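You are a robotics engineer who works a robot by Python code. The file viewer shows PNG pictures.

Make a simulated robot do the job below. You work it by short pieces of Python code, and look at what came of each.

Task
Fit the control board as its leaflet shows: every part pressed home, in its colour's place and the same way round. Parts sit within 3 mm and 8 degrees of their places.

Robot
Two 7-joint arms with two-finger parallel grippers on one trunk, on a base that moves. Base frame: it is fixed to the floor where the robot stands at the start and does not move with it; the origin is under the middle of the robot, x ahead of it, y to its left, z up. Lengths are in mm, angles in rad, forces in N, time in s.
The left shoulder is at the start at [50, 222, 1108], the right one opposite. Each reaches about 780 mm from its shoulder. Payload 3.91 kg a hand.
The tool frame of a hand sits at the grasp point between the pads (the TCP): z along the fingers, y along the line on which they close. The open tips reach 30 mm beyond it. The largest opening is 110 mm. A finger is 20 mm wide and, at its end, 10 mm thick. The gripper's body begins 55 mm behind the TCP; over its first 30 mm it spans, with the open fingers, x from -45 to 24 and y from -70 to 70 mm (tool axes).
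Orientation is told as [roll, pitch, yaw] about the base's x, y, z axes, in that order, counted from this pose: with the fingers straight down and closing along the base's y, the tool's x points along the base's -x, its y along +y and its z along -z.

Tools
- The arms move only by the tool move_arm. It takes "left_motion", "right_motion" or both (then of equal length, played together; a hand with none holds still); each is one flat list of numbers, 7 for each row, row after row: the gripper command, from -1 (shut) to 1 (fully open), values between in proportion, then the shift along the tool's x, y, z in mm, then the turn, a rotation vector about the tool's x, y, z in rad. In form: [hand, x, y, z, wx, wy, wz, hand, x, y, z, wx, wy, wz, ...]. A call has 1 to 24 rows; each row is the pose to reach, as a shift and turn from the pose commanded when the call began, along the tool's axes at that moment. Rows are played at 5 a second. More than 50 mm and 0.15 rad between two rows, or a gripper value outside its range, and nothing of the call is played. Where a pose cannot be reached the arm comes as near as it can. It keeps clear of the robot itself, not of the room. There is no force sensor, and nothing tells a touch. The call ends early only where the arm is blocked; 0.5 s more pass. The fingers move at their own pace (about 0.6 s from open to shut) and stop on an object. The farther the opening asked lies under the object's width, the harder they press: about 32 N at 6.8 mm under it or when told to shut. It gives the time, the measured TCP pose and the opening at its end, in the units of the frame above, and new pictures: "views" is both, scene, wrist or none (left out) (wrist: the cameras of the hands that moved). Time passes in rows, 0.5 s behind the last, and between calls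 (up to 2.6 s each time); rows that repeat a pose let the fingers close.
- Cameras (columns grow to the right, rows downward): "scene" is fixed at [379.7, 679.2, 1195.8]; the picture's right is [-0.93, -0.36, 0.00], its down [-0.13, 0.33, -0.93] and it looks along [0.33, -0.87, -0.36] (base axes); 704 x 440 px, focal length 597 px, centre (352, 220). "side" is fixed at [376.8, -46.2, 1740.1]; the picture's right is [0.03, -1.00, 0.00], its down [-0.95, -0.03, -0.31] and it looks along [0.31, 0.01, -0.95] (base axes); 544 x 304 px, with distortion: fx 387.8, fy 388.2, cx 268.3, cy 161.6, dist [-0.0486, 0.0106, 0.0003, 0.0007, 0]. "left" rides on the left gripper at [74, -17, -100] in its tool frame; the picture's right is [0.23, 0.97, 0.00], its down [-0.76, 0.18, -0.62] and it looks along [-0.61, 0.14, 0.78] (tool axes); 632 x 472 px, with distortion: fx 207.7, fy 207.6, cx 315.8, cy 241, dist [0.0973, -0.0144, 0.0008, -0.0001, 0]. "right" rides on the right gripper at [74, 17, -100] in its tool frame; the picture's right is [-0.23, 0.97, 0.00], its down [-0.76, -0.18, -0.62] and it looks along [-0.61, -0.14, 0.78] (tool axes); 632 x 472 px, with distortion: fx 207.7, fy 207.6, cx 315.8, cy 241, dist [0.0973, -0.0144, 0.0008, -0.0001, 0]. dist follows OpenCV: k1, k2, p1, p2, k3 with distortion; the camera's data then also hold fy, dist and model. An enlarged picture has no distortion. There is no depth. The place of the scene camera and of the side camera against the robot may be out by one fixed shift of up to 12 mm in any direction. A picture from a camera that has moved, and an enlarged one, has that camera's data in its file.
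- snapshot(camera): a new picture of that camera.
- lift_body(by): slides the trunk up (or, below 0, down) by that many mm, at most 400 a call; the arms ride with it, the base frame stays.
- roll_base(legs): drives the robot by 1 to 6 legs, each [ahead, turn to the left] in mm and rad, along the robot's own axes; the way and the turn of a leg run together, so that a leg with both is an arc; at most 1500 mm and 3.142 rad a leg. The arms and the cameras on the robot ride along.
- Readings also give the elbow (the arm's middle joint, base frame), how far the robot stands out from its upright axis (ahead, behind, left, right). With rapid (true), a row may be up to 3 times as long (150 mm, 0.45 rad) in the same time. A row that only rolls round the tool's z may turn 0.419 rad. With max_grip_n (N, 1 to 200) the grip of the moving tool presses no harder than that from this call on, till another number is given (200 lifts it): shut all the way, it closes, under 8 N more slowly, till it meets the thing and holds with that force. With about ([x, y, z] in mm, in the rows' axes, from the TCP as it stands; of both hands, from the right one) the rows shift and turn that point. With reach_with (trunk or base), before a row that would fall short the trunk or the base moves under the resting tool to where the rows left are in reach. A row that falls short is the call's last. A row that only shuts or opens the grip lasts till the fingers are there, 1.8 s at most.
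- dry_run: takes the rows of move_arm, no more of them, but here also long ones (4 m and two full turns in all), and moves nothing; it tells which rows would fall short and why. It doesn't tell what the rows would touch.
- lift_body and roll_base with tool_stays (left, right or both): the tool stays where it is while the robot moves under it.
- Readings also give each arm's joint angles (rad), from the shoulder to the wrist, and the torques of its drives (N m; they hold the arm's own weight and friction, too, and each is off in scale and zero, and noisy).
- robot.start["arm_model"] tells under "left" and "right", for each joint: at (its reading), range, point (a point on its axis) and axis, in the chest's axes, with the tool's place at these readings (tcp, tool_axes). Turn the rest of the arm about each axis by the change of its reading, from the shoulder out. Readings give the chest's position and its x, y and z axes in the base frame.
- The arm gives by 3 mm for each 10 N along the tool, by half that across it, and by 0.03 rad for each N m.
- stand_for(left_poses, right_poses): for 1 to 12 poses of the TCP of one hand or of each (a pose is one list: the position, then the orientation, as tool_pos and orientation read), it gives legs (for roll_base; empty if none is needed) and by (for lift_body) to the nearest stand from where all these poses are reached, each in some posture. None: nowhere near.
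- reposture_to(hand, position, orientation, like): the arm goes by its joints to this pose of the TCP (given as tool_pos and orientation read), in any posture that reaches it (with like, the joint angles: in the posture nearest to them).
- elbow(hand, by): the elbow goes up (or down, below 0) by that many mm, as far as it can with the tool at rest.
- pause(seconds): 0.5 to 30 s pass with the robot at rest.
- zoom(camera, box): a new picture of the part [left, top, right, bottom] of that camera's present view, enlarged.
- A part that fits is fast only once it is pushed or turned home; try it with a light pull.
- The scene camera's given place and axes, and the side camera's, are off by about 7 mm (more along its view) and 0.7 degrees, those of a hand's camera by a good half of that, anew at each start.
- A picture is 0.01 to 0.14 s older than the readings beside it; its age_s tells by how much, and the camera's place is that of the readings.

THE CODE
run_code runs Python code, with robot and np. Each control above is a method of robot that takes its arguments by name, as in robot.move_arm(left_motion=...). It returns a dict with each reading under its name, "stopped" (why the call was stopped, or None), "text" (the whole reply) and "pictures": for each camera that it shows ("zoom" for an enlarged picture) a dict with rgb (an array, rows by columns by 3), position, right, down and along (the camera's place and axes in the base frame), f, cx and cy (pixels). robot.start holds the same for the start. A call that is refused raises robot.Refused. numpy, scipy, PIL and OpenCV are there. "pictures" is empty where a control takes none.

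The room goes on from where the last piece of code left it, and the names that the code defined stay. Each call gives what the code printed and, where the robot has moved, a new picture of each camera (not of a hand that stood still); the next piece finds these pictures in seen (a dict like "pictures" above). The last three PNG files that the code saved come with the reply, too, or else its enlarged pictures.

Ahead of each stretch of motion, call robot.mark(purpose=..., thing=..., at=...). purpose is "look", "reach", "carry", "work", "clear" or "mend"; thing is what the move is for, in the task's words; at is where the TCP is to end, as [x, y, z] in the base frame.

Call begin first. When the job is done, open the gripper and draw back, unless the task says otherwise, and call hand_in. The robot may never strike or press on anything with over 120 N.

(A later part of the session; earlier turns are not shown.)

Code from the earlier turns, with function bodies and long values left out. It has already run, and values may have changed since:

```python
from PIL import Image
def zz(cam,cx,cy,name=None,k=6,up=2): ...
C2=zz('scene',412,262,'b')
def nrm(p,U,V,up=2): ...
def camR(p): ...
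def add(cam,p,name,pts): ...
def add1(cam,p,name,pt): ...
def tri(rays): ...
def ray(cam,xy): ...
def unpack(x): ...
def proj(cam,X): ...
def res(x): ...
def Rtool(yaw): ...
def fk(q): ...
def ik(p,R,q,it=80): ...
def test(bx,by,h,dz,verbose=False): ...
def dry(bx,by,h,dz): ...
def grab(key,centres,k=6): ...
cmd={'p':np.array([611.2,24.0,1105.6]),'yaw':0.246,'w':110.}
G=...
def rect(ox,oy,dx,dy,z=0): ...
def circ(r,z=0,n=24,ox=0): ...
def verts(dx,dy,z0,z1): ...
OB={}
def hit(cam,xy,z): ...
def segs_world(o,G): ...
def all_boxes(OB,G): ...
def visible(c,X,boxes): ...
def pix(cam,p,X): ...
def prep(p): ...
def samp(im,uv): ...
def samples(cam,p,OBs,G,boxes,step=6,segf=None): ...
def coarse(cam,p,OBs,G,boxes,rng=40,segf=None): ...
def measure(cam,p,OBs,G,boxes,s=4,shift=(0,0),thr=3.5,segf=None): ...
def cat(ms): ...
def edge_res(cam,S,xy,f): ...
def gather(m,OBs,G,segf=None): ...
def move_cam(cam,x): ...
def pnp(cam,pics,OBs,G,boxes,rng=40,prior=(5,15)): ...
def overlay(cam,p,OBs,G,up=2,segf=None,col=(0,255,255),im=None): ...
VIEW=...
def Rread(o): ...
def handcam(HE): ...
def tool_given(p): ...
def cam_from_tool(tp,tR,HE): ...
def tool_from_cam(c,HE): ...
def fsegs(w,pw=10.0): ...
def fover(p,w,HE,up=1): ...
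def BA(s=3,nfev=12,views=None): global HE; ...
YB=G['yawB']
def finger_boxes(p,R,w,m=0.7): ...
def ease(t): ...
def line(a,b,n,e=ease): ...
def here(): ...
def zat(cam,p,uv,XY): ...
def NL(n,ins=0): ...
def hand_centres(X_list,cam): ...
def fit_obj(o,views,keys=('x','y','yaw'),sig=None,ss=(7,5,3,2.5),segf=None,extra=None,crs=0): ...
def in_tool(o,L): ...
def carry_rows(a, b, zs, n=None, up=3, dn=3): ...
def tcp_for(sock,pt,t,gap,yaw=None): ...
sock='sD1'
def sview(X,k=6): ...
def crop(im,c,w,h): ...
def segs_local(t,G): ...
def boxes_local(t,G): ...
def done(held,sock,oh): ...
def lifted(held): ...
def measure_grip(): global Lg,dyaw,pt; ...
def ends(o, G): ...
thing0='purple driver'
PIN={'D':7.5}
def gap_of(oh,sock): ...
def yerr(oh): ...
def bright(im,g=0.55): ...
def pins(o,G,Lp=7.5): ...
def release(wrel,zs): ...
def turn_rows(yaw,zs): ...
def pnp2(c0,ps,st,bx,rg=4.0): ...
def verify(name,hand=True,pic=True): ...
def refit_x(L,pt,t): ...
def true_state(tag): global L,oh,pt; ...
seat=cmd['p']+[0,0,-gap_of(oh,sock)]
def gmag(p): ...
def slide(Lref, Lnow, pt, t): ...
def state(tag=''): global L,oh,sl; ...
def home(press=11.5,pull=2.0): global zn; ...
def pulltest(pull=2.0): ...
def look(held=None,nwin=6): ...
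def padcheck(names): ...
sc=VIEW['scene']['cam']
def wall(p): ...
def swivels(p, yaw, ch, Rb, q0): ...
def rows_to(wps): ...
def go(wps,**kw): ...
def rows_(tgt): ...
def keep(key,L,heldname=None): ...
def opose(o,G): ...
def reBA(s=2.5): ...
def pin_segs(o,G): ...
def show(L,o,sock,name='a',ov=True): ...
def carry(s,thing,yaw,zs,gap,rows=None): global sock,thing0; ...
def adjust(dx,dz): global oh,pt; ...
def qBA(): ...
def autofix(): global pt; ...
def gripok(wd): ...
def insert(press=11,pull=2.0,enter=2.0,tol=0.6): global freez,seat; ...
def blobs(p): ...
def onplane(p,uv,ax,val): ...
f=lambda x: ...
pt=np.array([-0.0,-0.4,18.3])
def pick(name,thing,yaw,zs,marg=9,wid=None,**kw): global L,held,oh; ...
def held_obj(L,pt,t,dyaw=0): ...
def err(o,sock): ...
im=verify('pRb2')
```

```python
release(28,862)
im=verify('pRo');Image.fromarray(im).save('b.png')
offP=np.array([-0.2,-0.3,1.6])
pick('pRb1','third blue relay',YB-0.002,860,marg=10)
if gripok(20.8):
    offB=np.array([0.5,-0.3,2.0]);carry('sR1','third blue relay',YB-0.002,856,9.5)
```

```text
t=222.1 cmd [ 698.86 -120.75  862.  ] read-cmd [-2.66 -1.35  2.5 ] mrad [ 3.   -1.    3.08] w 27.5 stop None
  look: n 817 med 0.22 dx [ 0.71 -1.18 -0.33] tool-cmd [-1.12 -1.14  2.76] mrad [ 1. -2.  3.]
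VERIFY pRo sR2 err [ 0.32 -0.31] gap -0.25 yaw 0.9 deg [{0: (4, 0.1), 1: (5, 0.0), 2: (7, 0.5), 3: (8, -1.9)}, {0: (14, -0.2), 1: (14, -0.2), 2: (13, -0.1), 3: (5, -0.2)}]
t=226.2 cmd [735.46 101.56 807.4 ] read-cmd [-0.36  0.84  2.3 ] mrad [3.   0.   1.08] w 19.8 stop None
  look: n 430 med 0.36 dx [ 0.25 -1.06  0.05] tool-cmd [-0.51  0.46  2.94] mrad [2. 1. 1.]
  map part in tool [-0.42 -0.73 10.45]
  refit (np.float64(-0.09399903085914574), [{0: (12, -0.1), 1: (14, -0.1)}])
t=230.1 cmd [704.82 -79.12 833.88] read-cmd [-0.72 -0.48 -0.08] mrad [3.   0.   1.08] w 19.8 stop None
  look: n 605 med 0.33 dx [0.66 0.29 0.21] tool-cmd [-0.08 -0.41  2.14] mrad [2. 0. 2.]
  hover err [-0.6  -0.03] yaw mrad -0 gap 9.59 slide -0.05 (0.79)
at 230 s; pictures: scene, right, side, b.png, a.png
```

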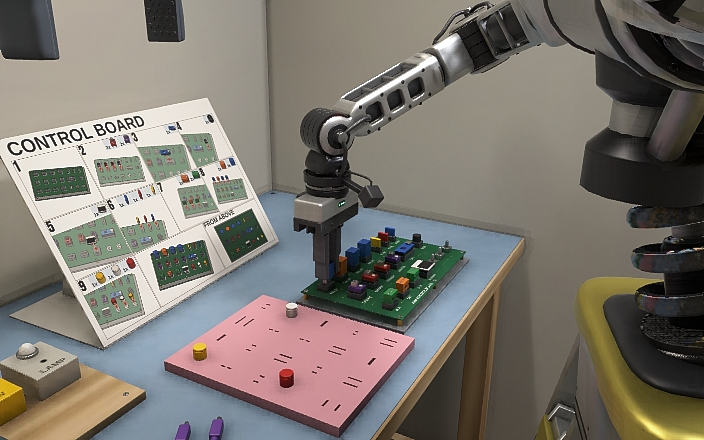

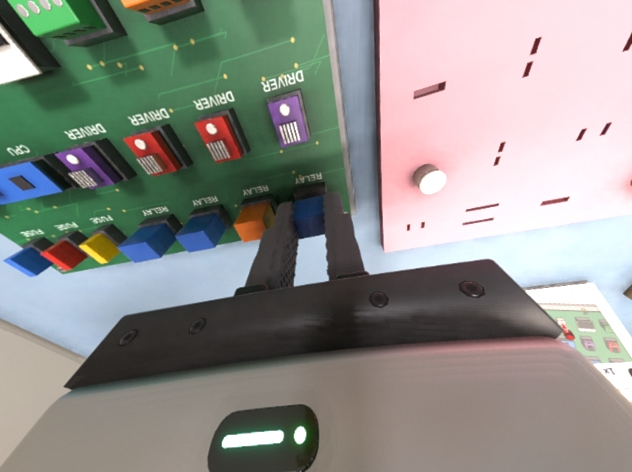

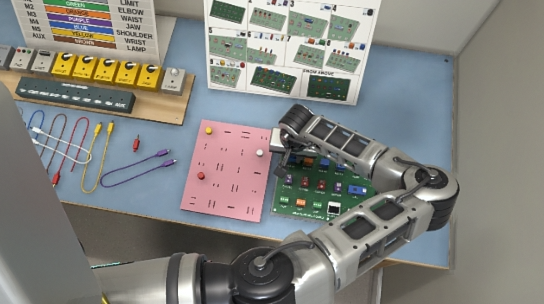

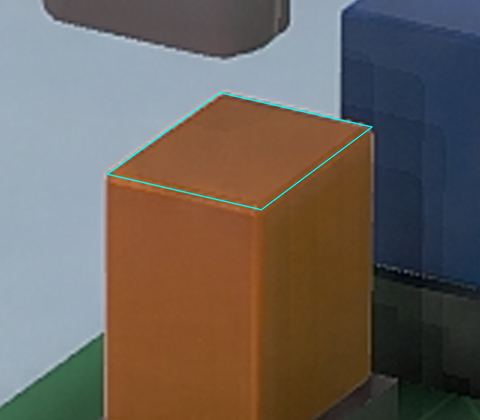

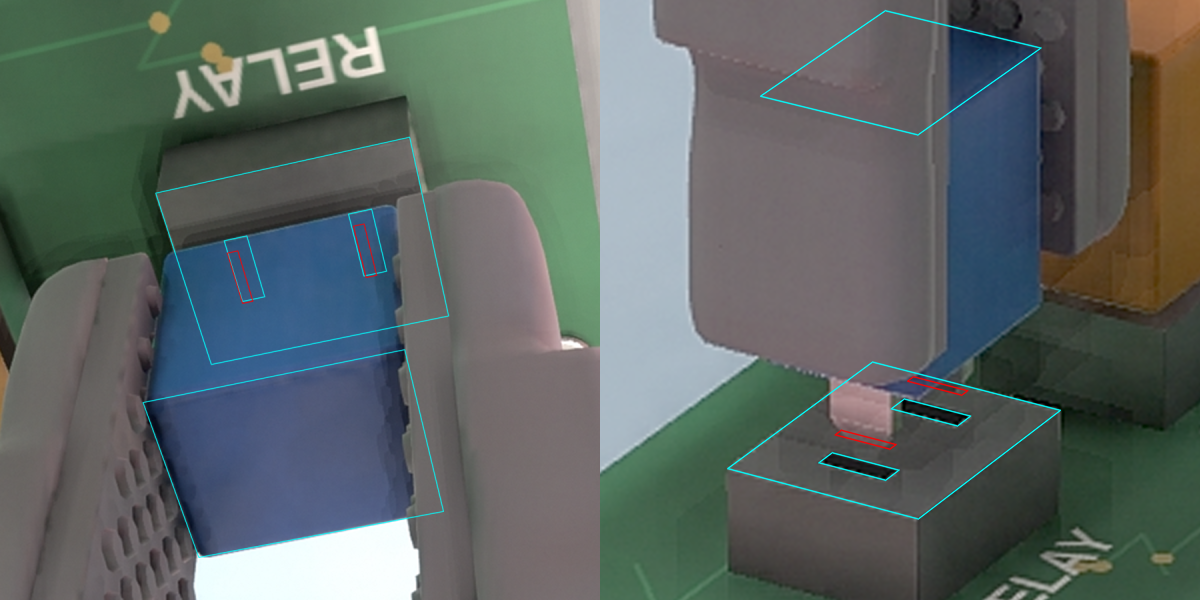

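```python
adjust(-0.2,0)
print(insert())
```

```text
adjusted err [-0.4  -0.06] gap 9.59
t=231.2 cmd [705.12 -79.07 826.29] read-cmd [-0.22  0.77  3.61] mrad [ 3.   -1.    1.08] w 19.8 stop None
  look: n 527 med 0.25 dx [-0.13  0.24  2.23] tool-cmd [ 0.18 -0.12  5.42] mrad [ 1. -0.  1.]
  entered err [0.19 0.27] yaw mrad -1 gap 5.28 slide -0.05 (0.79)
t=232.0 cmd [705.12 -79.07 813.29] read-cmd [-0.52 -0.63 11.41] mrad [ 1.   -4.    1.08] w 19.8 stop None
  look: n 472 med 0.53 dx [1.31 0.25 0.43] tool-cmd [ 0.81 -0.45 12.58] mrad [-0. -1. -0.]
  pressed err [ 0.83 -0.13] yaw mrad -2 gap -0.51 slide 0.00 (0.79)
  force ~35 N
t=232.8 cmd [705.12 -79.07 825.73] read-cmd [-0.42 -0.83 -0.93] mrad [ 5.   -2.    2.08] w 19.7 stop None
  look: n 503 med 0.31 dx [ 0.95 -0.44  0.61] tool-cmd [ 0.49 -0.38  0.53] mrad [2. 2. 1.]
  pulled err [0.43 0.04] yaw mrad -1 gap -0.08 slide 0.05 (0.79)
  force ~-5 N
True
at 233 s; pictures: scene, right, side, a.png
```

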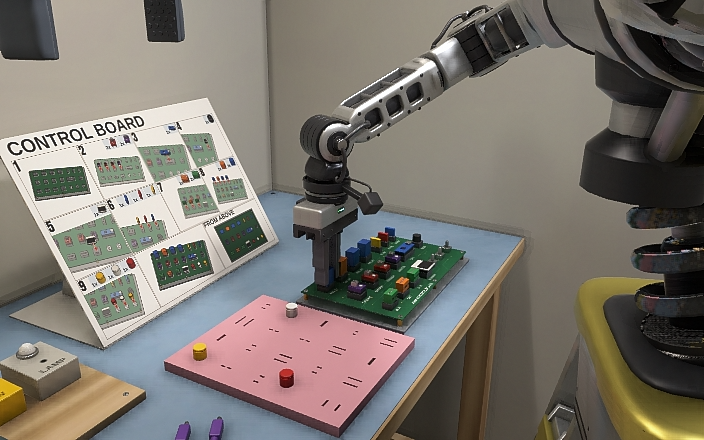

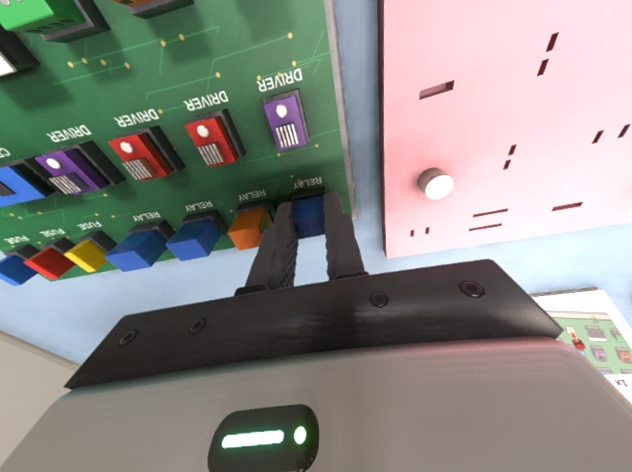

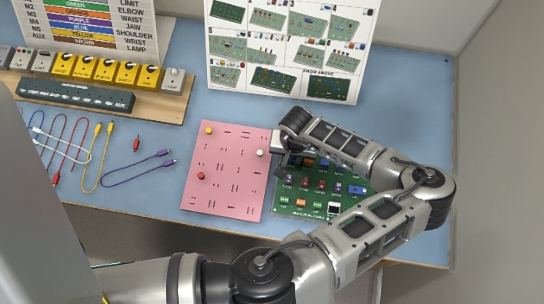

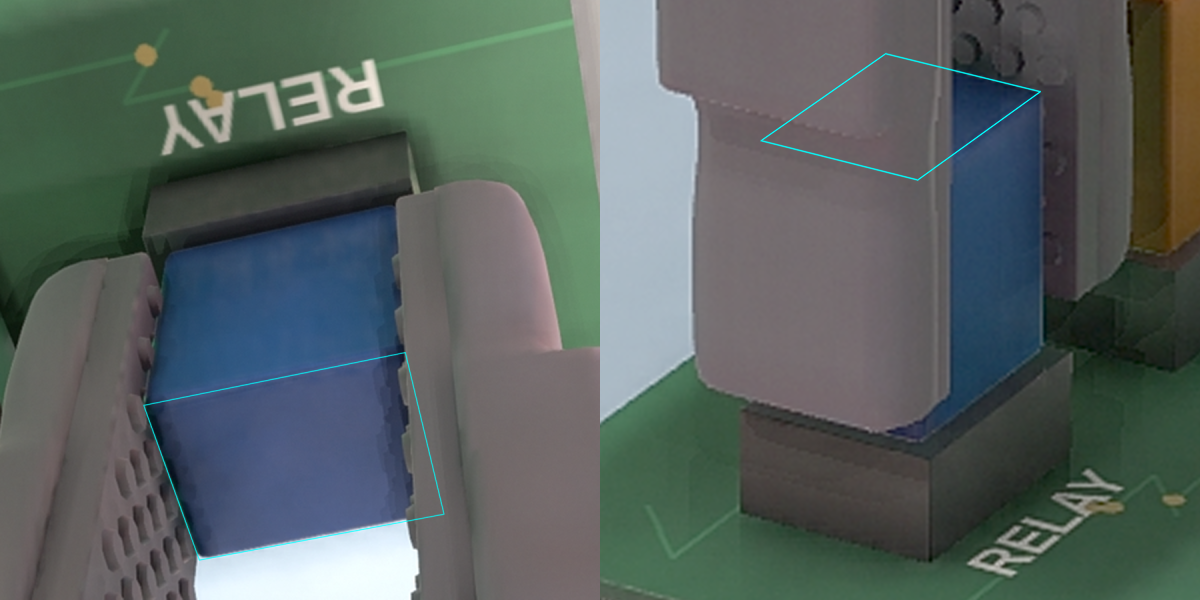

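```python
release(28,862)
im=verify('pRb1');Image.fromarray(im).save('b.png')
def shaft_segs(o,G):
    p,R=opose(o,G);return np.vstack([circ(3.0,0),circ(3.0,10.5),rect(0,0,G['sKx'],G['sKy'])])@R.T+p
ims=[];V=VIEW['b_bz']
for n in ('sK1','sK2','sK3'):
    o=OB[n];X=np.array([o['x'],o['y'],795.]);row=[]
    S=sview(X);row.append(crop(overlay(VIEW['scene']['cam'],S,{n:o},G,3,segf=shaft_segs),3*pix(VIEW['scene']['cam'],S,X),320,320))
    p=min(V['pics'],key=lambda p:np.abs((pix(V['cam'],p,X)-[316,236])/[316,236]).max())
    row.append(crop(overlay(V['cam'],p,{n:o},G,2,segf=shaft_segs),2*pix(V['cam'],p,X),320,320));ims.append(np.vstack(row))
Image.fromarray(np.hstack(ims)).save('a.png');print([(round(OB[n]['x'],2),round(OB[n]['y'],2)) for n in ('sK1','sK2','sK3')],G['zsK'],G['zs'],G['zK'],G['Kr'])
```

```text
t=234.0 cmd [705.12 -79.07 862.  ] read-cmd [-0.12 -0.53  1.  ] mrad [ 5.   -4.    2.08] w 28.1 stop None
  look: n 737 med 0.31 dx [-0.27 -0.34  0.17] tool-cmd [-0.17  0.04  2.83] mrad [ 4. -4.  2.]
VERIFY pRb1 sR1 err [0.23 0.24] gap 0.01 yaw 0.1 deg [{0: (4, 0.4), 1: (6, -0.1), 2: (8, 2.0), 3: (8, -0.3)}, {0: (14, 0.2), 1: (13, -1.2), 2: (8, 0.9), 3: (14, -0.3)}]
[(np.float64(574.17), np.float64(-226.51)), (np.float64(569.28), np.float64(-261.22)), (np.float64(564.41), np.float64(-295.92))] 789.9323061270651 791.1311162933979 790.2920817809211 8.35977559198144
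at 234 s; pictures: scene, right, side, b.png, a.png
```

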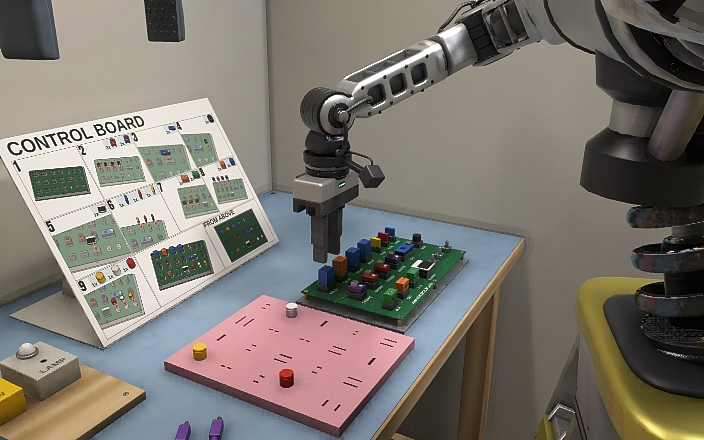

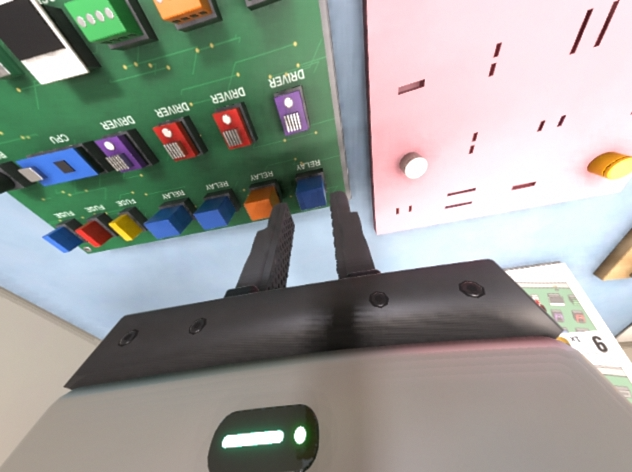

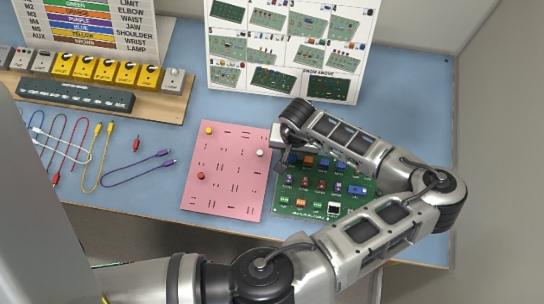

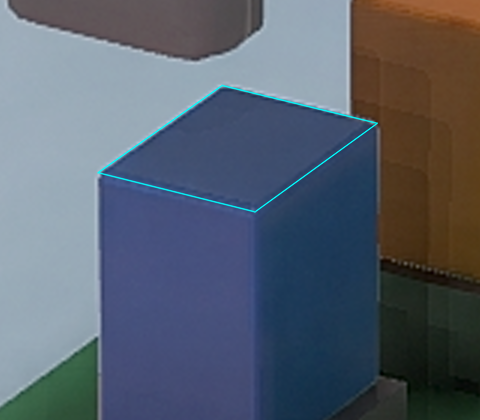

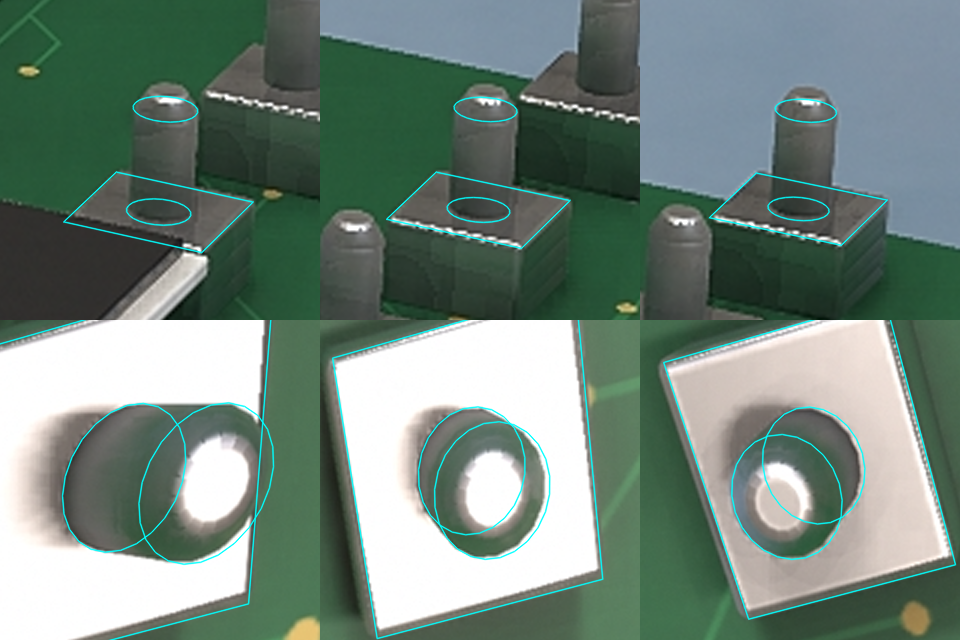

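```python
PIN['K']=12.5;G['zpad']=775.3;offP=np.array([-0.2,-0.1,2.6])
pick('pKy','yellow knob',YB-0.002,860,marg=10)
```

```text
t=238.0 cmd [784.08 143.96 805.7 ] read-cmd [-1.38 -1.46  1.7 ] mrad [3.   0.   2.08] w 0.0 stop None
  look: n 600 med 0.75 dx [0.13 0.54 0.41] tool-cmd [-0.07 -0.96  2.36] mrad [ 4.  7. -2.]
  map part in tool [ 0.12  0.78 17.77]
  refit (np.float64(5.6538107529036097e-14), ([], array([ 0., -0.])))
at 238 s; pictures: scene, right, side, a.png
```

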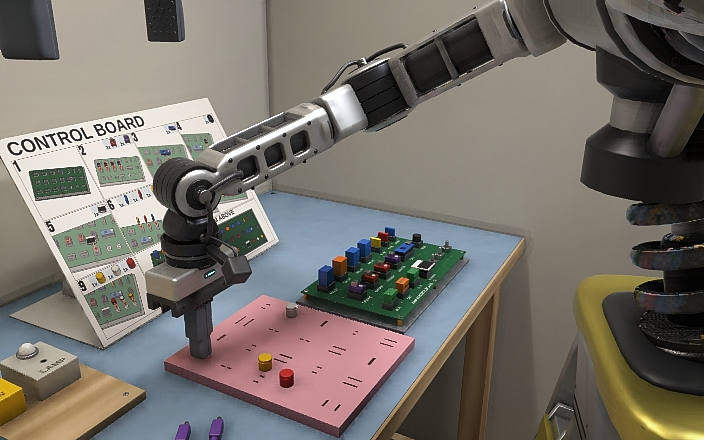

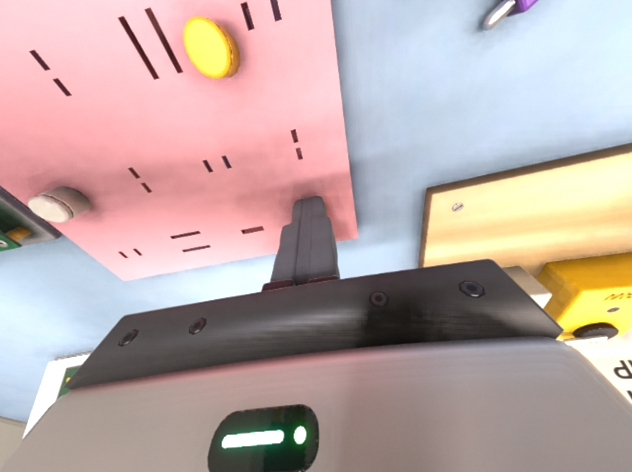

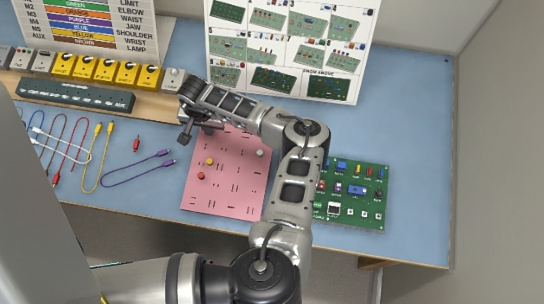

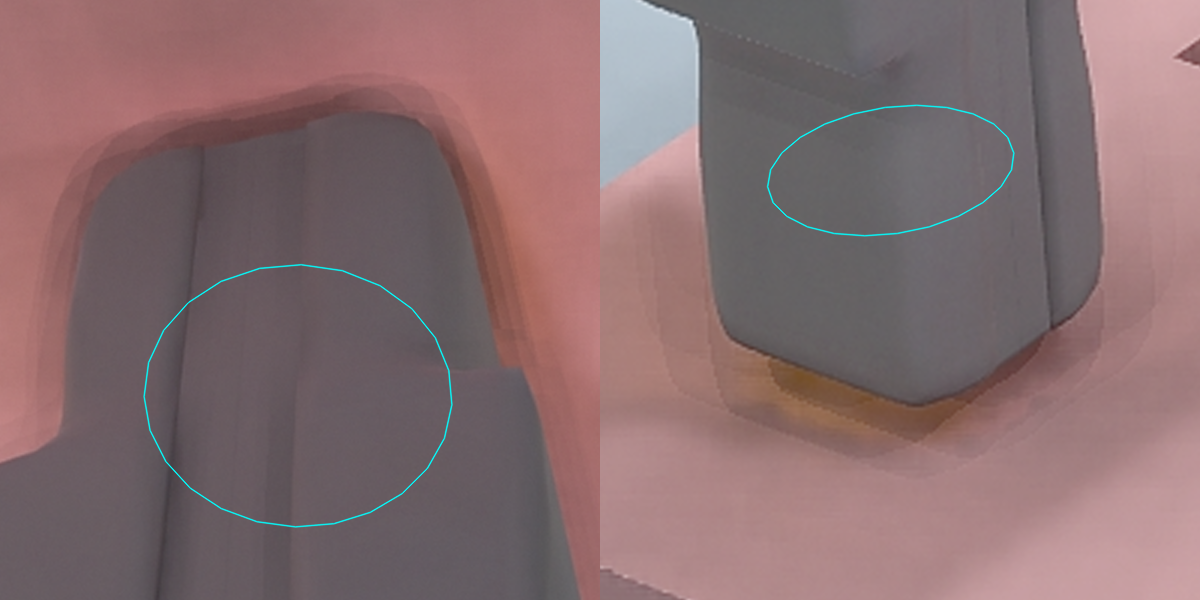

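```python
Ka=zz('scene',270,368);Kb=zz('side',207,168);Kc=zz('right',212,48)
Image.fromarray(np.hstack([crop(overlay(sc,Ka,{},G,2),(700,440),700,600),crop(overlay(sc,Kb,{},G,2),(544,300),500,600),crop(overlay(sc,Kc,{},G,1.4),(440,330),600,600)])).save('a.png')
```

```text
at 238 s; pictures: a.png
```

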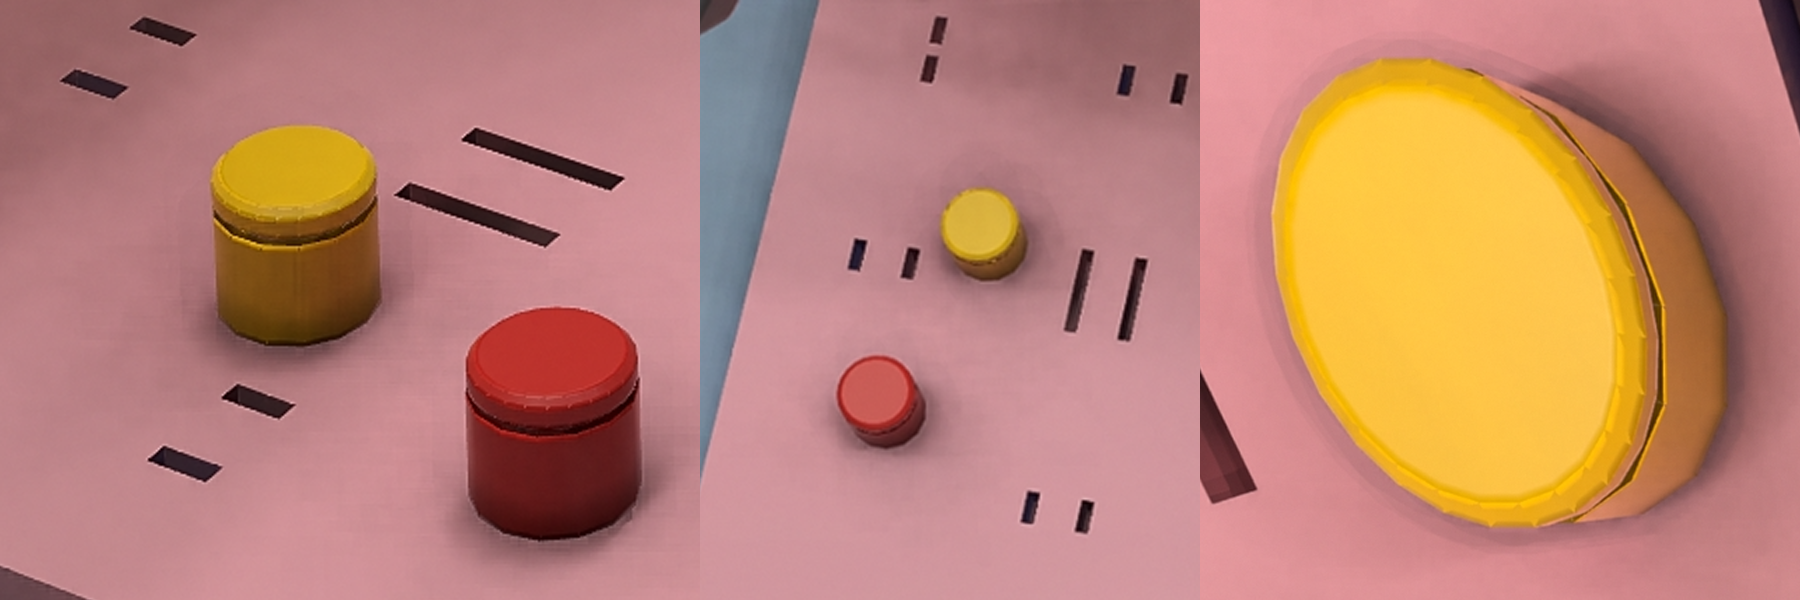

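```python
sc=VIEW['scene']['cam'];sd=VIEW['side']['cam']
X,e=tri([ray(sc,nrm(Ka,293+350,172+140)),ray(sd,nrm(Kb,981-700+294,225))]);print(X,e)
o=dict(OB['pKy'],x=X[0],y=X[1]);o2,info=fit_obj(o,[(sc,Ka,[]),(sd,Kb,[])],keys=('x','y'),ss=(4,3,2.5));print(o2,info)
r2,info=fit_obj(OB['pKr'],[(sc,Ka,[]),(sd,Kb,[])],keys=('x','y'),ss=(4,3,2.5));print(r2,OB['pKr'],info)
OB['pKy'].update(x=o2['x']-(r2['x']-OB['pKr']['x']),y=o2['y']-(r2['y']-OB['pKr']['y']))
for v in VIEW: VIEW[v]['has'].discard('pKy')
held='pKy';o=OB[held];yw=YB-0.002
offP=np.array([-0.2,-0.2,2.4]);tgt=np.array([o['x'],o['y'],G['zpad']+3+30])-offP
robot.mark(purpose='mend',thing='yellow knob',at=list(map(float,tgt)))
a=here();w=carry_rows((a[0],a[1],27),(tgt,yw,27),832,n=5,up=2,dn=5)+[(tgt,yw,27),(tgt,yw,0)]
go(w,max_grip_n=6)
L,oh=measure_grip();print(refit_x(L,pt,'K'));show(L,oh,None)
```

```text
[696.51 134.09 789.94] [np.float64(0.3107611385794253), np.float64(0.3107611385792258)]
{'t': 'K', 'x': np.float64(696.430715362665), 'y': np.float64(134.49834991458272), 'yaw': np.float64(-0.13962634015954636), 'z': np.float64(790.2920817809211)} [(24, 0.46), (24, 0.12)]
{'t': 'K', 'x': np.float64(657.7982584881305), 'y': np.float64(153.63613570470073), 'yaw': np.float64(-0.13962634015954636), 'z': np.float64(790.2920817809211)} {'t': 'K', 'x': np.float64(657.753486752544), 'y': np.float64(153.71601745462198), 'yaw': np.float64(-0.13962634015954636)} [(24, 0.43), (24, 0.25)]
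t=241.5 cmd [696.59 134.78 805.9 ] read-cmd [-0.59  0.22  1.3 ] mrad [3.   0.   2.08] w 16.4 stop None
  look: n 472 med 0.56 dx [-0.13  1.64  0.63] tool-cmd [-0.63  0.13  2.11] mrad [ 2. -2.  1.]
  map part in tool [-0.44 -0.31 17.72]
(np.float64(-0.0696462250503922), ([(13, 0.68)], array([-0.07, -0.02])))
at 242 s; pictures: scene, right, side, a.png
```

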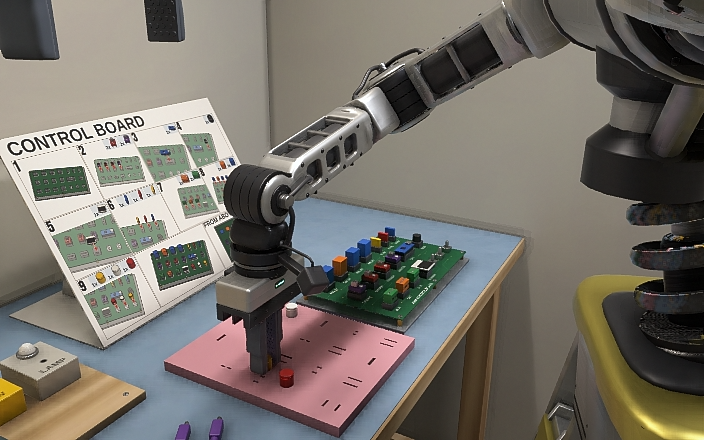

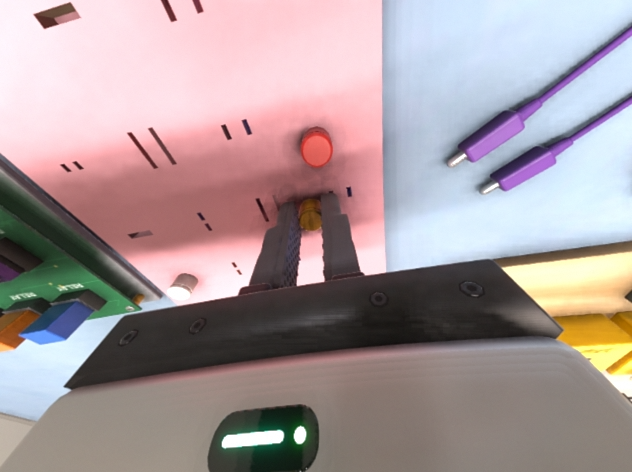

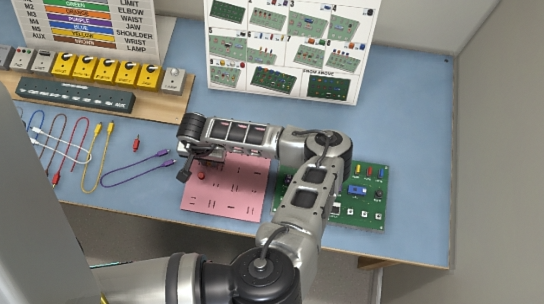

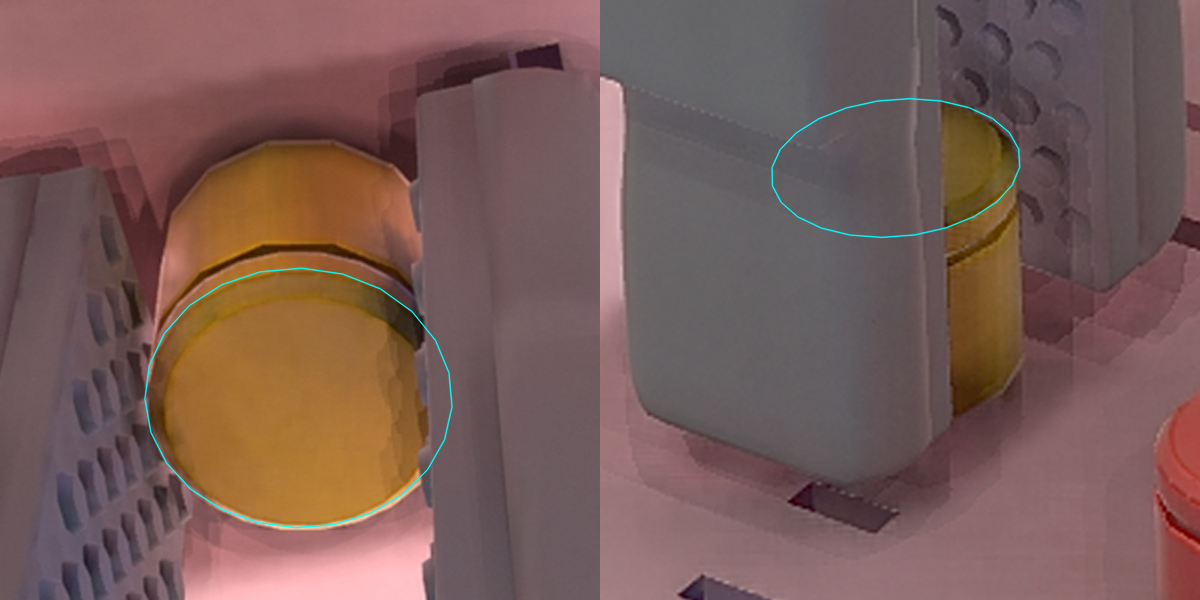

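```python
offB=np.array([-0.2,-0.4,2.0]);carry('sK3','yellow knob',YB-0.002,858,15.5);print(refit_x(L,pt,'K'))
```

```text
t=246.4 cmd [ 564.17 -295.46  836.44] read-cmd [-0.97 -0.34  0.46] mrad [3.   0.   2.08] w 16.4 stop None
  look: n 269 med 0.18 dx [-0.06 -0.18  1.98] tool-cmd [-0.01 -0.45  1.99] mrad [ 2. -0.  1.]
  hover err [0.2  0.03] yaw mrad -1 gap 15.39 slide -0.10 (0.90)
(np.float64(-0.08702985042214739), ([(15, 0.62)], array([-0.09,  0.01])))
at 246 s; pictures: scene, right, side, a.png
```

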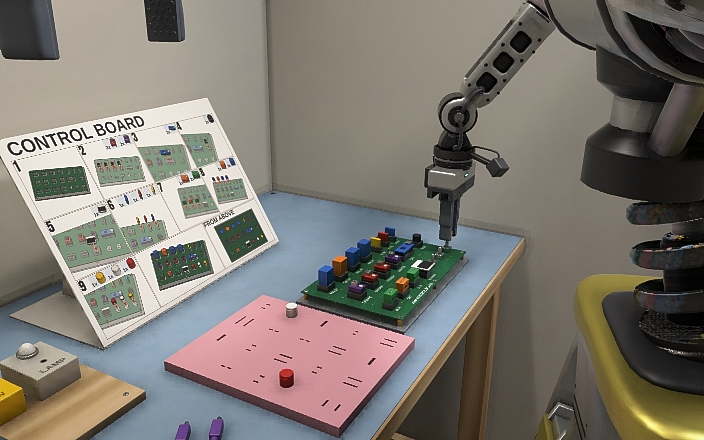

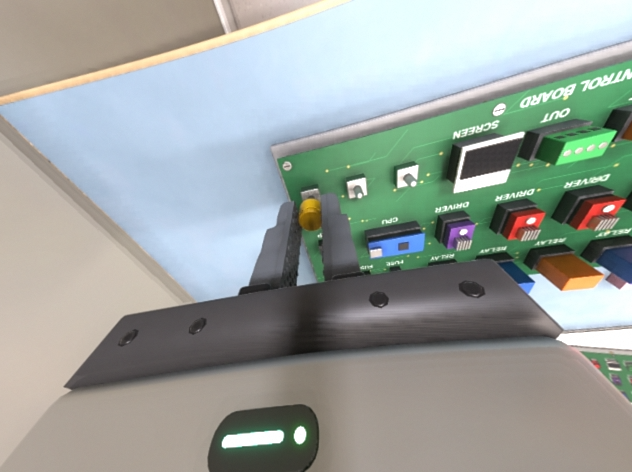

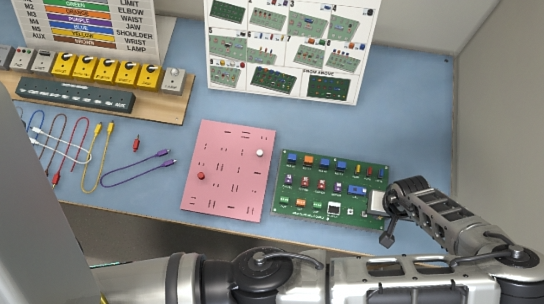

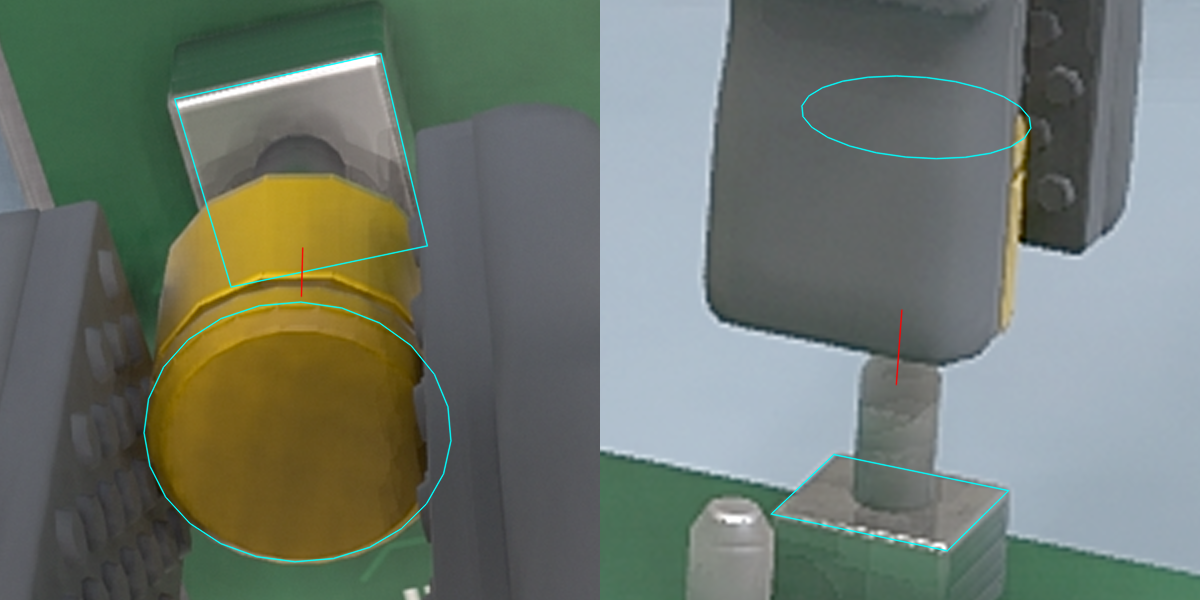

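```python
def knob_enter(tol=0.6,g=7.0):
    global seat,freez
    wd=0;yw=cmd['yaw']
    for k in range(3):
        e=err(oh,sock)+[0.1,0];gap=gap_of(oh,sock);seat=cmd['p']+[-e[0],-e[1],-gap];freez=L['tp'][2]-cmd['p'][2]
        if np.abs(e).max()<tol+(0.15 if k else 0): break
        if k==2: print('STILL OFF');return False
        g2=max(min(gap,14),13.3);go([(seat+[0,0,(gap+g2)/2],yw,wd),(seat+[0,0,g2],yw,wd)]);state('lined up')
    go([(seat+[0,0,z],yw,wd) for z in ((gap+12.5)/2,11.5,9,g)]);state('entered')
    return gap_of(oh,sock)<10
print(knob_enter());show(L,oh,sock)
```

```text
t=247.5 cmd [ 563.88 -295.49  828.05] read-cmd [-0.68 -1.01 -0.05] mrad [ 4.    1.   -0.92] w 16.4 stop None
  look: n 353 med 0.15 dx [-0.19  0.94  1.38] tool-cmd [ 0.04 -0.51  1.53] mrad [1. 1. 1.]
  entered err [-0.08 -0.1 ] yaw mrad -1 gap 6.54 slide -0.10 (0.88)
True
at 248 s; pictures: scene, right, side, a.png
```

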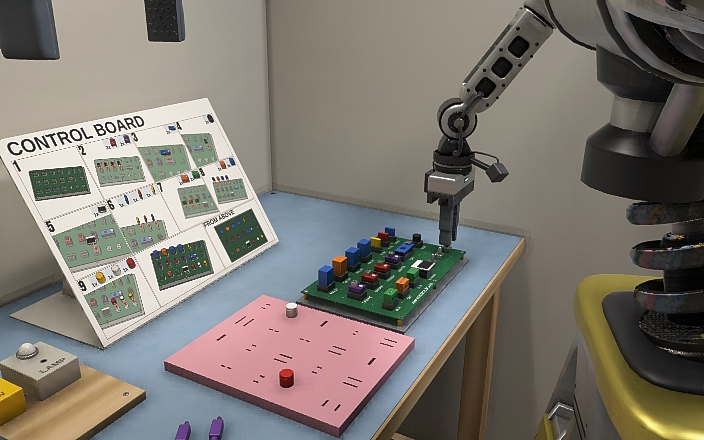

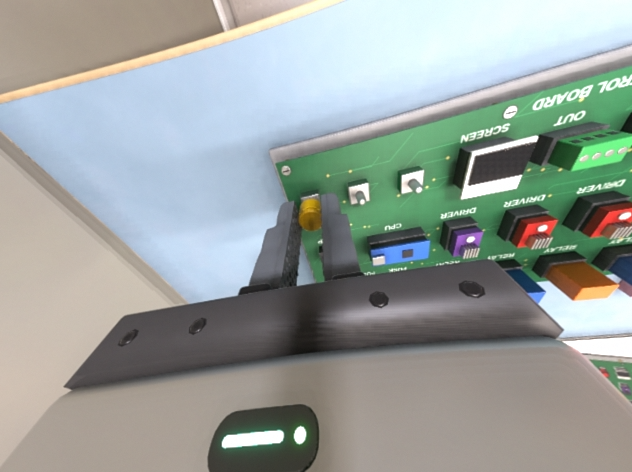

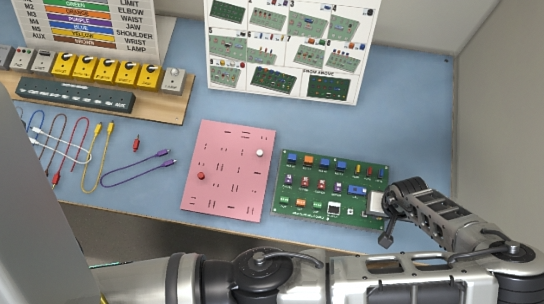

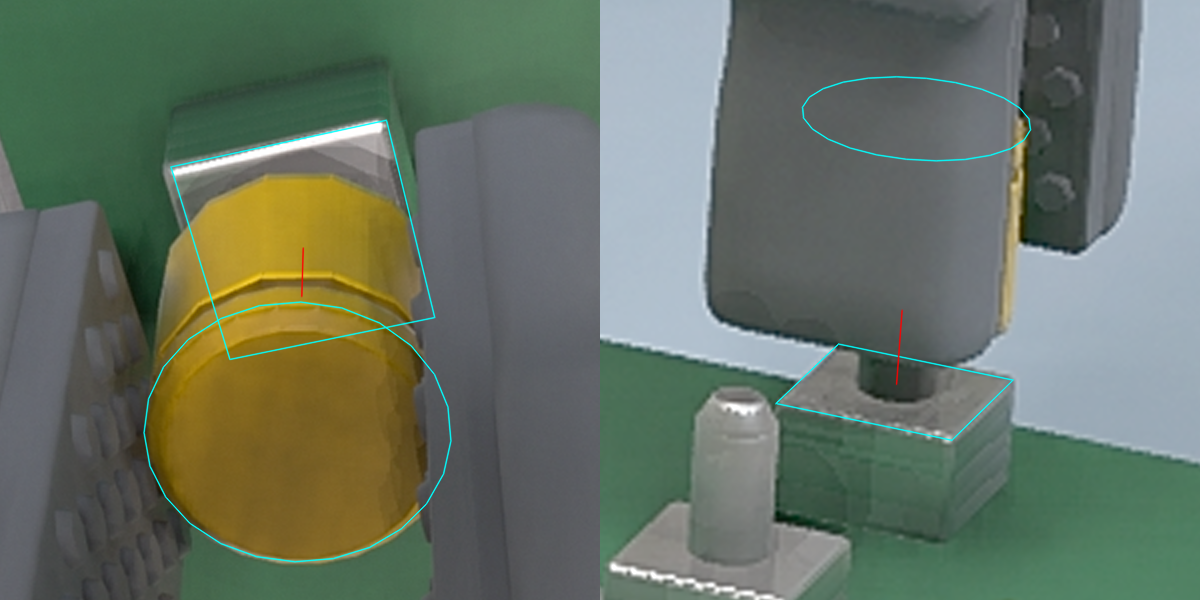

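```python
def knob_press(press=10):
    yw=cmd['yaw'];g=cmd['p'][2]-seat[2]
    robot.mark(purpose='work',thing=thing0,at=list(map(float,tcp_for(sock,pt,'K',0,yw))))
    go([(seat+[0,0,z],yw,0) for z in (g-0.3,g-0.8,g-1.5,3.5,0,-press*0.5,-press*0.85,-press)],max_grip_n=32);state('pressed')
    print('  force ~%.0f N'%((L['tp'][2]-cmd['p'][2]-freez)/0.3));show(L,oh,None)
knob_press()
```

```text
t=249.5 cmd [ 563.88 -295.49  811.05] read-cmd [0.22 0.89 9.95] mrad [-1.    1.    0.08] w 16.2 stop None
  look: n 231 med 0.15 dx [ 0.64 -0.61  0.96] tool-cmd [ 0.18 -0.55 11.26] mrad [-2.  2.  1.]
  pressed err [ 0.03 -0.26] yaw mrad -1 gap 0.66 slide 1.30 (0.84)
  force ~31 N
at 249 s; pictures: scene, right, side, a.png
```

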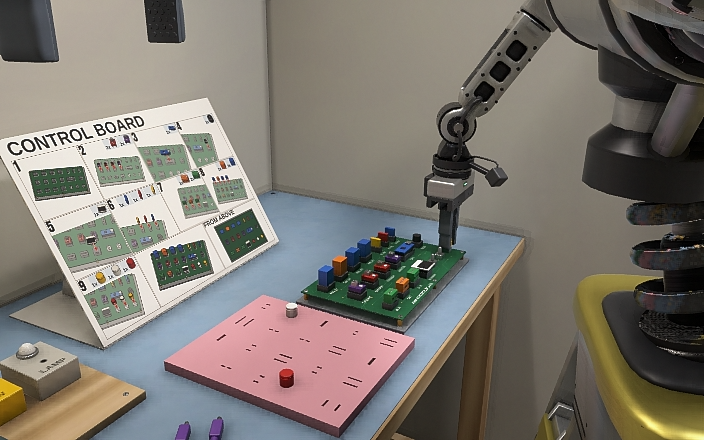

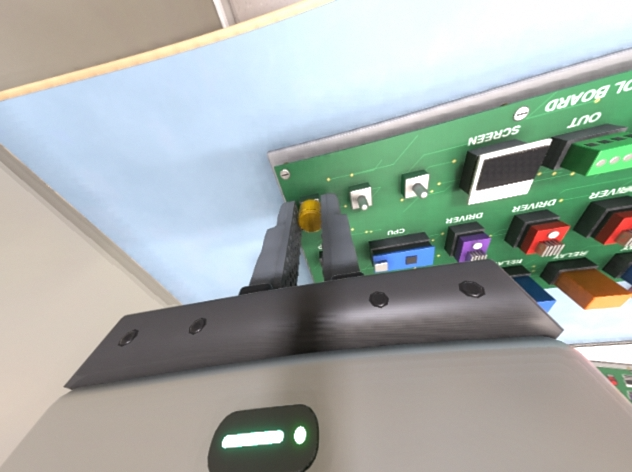

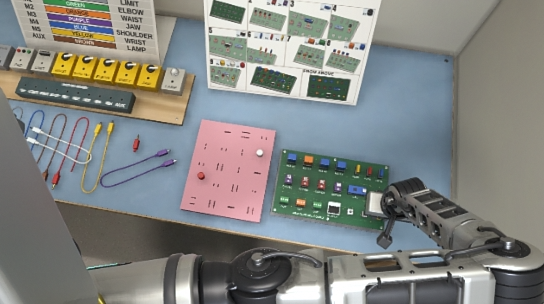

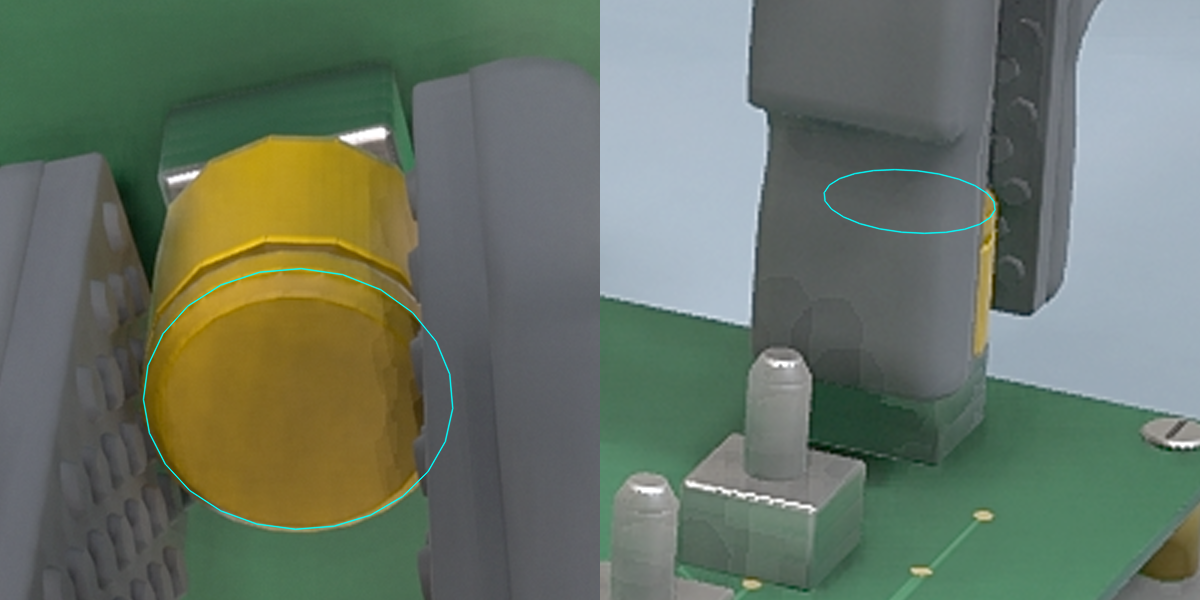

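```python
go([(seat+[0,0,z],cmd['yaw'],0) for z in (-11.5,-13)]);state('pressed');print('  force ~%.0f N'%((L['tp'][2]-cmd['p'][2]-freez)/0.3));show(L,oh,None)
```

```text
t=250.3 cmd [ 563.88 -295.49  808.05] read-cmd [ 0.42 -1.01  9.15] mrad [ 1.   -3.    1.08] w 16.0 stop None
  look: n 224 med 0.16 dx [-1.18  0.49  2.  ] tool-cmd [ 0.6  -0.61 11.39] mrad [-3. -2. -0.]
  pressed err [ 0.57 -0.34] yaw mrad -2 gap -0.10 slide 3.40 (0.81)
  force ~31 N
at 250 s; pictures: scene, side, a.png
```

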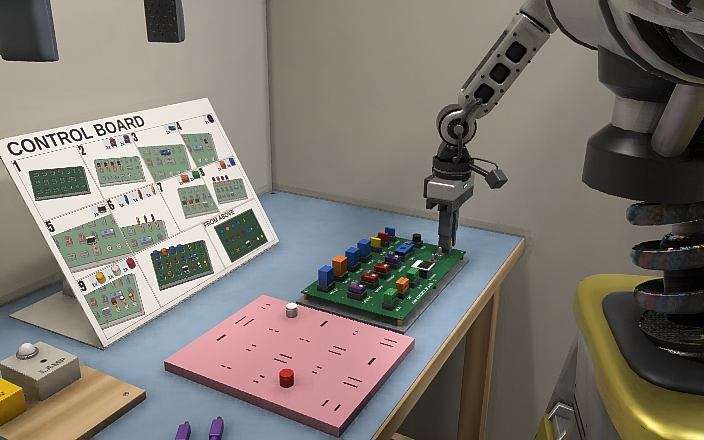

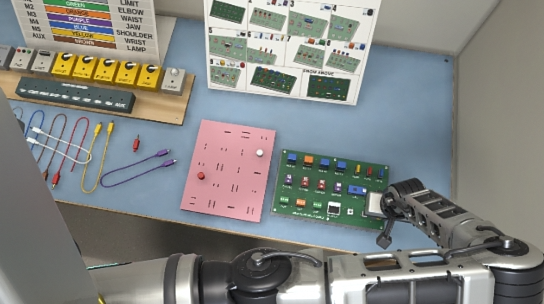

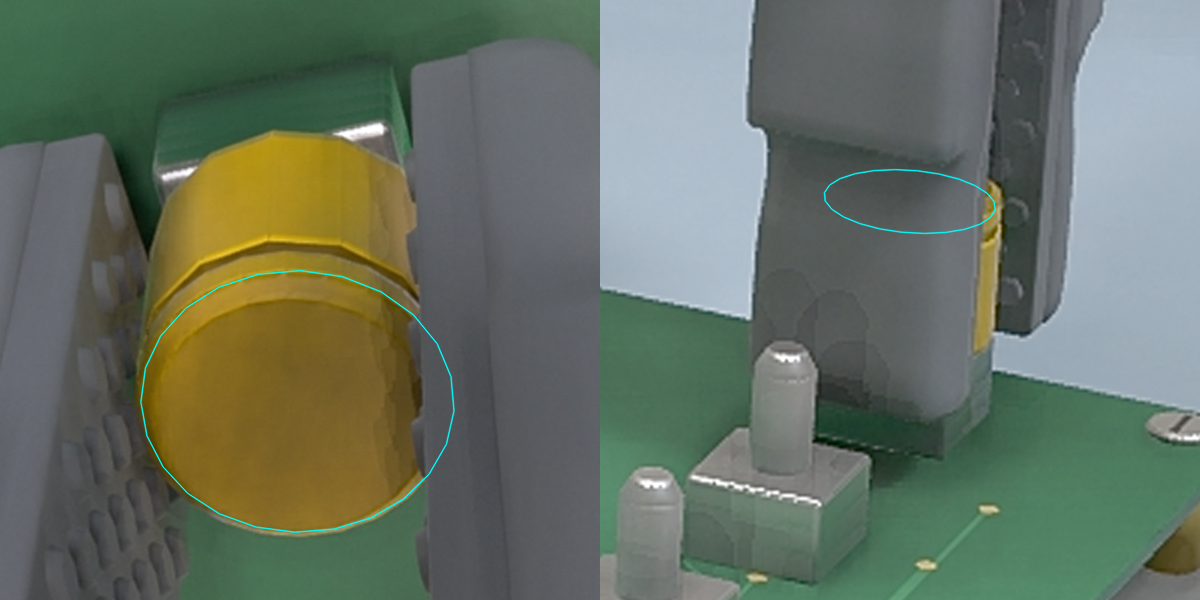

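```python
z0=L['tp'][2];print(pulltest(2.0),'hand rose %.2f'%(L['tp'][2]-z0))
release(24,852)
def knobpic(names,k=5,w=420,h=520):
    ims=[]
    for n in names:
        o=OB[n];X=np.array([o['x'],o['y'],G['zsK']+7]);S=sview(X)
        seg=lambda o,G:np.vstack([circ(8.5,0),circ(8.5,16)])+[o['x'],o['y'],G['zsK']]
        b=dict(S,rgb=bright(S['rgb'],0.7))
        ims+=[crop(overlay(sc,b,{},G,k),k*pix(sc,S,X),w,h),crop(overlay(sc,b,{n:o},G,k,segf=seg),k*pix(sc,S,X),w,h)]
    return ims
ims=knobpic(['sK3'])
o=OB['pKr'];X=np.array([o['x'],o['y'],782]);S=sview(X);seg=lambda o,G:np.vstack([circ(8.5,0),circ(8.5,16),circ(8.5,13)])+[o['x'],o['y'],G['zs']-16.05]
ims.append(crop(overlay(sc,dict(S,rgb=bright(S['rgb'],0.7)),{'o':o},G,3.5,segf=seg),3.5*pix(sc,S,X),420,520))
Image.fromarray(np.hstack(ims)).save('b.png')
for n,uv in [('sK1',(953,347)),('sK2',(1042,263)),('sK3',(1126,184))]: print(n,zat(sc,C2,uv,(OB[n]['x'],OB[n]['y']))-G['zsK'])
```

```text
t=251.5 cmd [ 563.88 -295.49  819.45] read-cmd [ 0.62 -0.51  0.65] mrad [4.   3.   2.08] w 16.0 stop None
  look: n 236 med 0.14 dx [0.28 0.43 0.31] tool-cmd [ 0.38 -0.93  2.02] mrad [1. 0. 1.]
  pulled err [ 0.28 -0.53] yaw mrad -1 gap 2.42 slide 3.90 (0.80)
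  force ~0 N
False hand rose 2.02
t=252.7 cmd [ 563.88 -295.49  852.  ] read-cmd [-1.28 -0.11  0.2 ] mrad [4.   3.   2.08] w 23.7 stop None
sK1 12.305829267213426
sK2 12.311179168385365
sK3 12.249644163306925
at 253 s; pictures: scene, right, side, a.png, b.png
```

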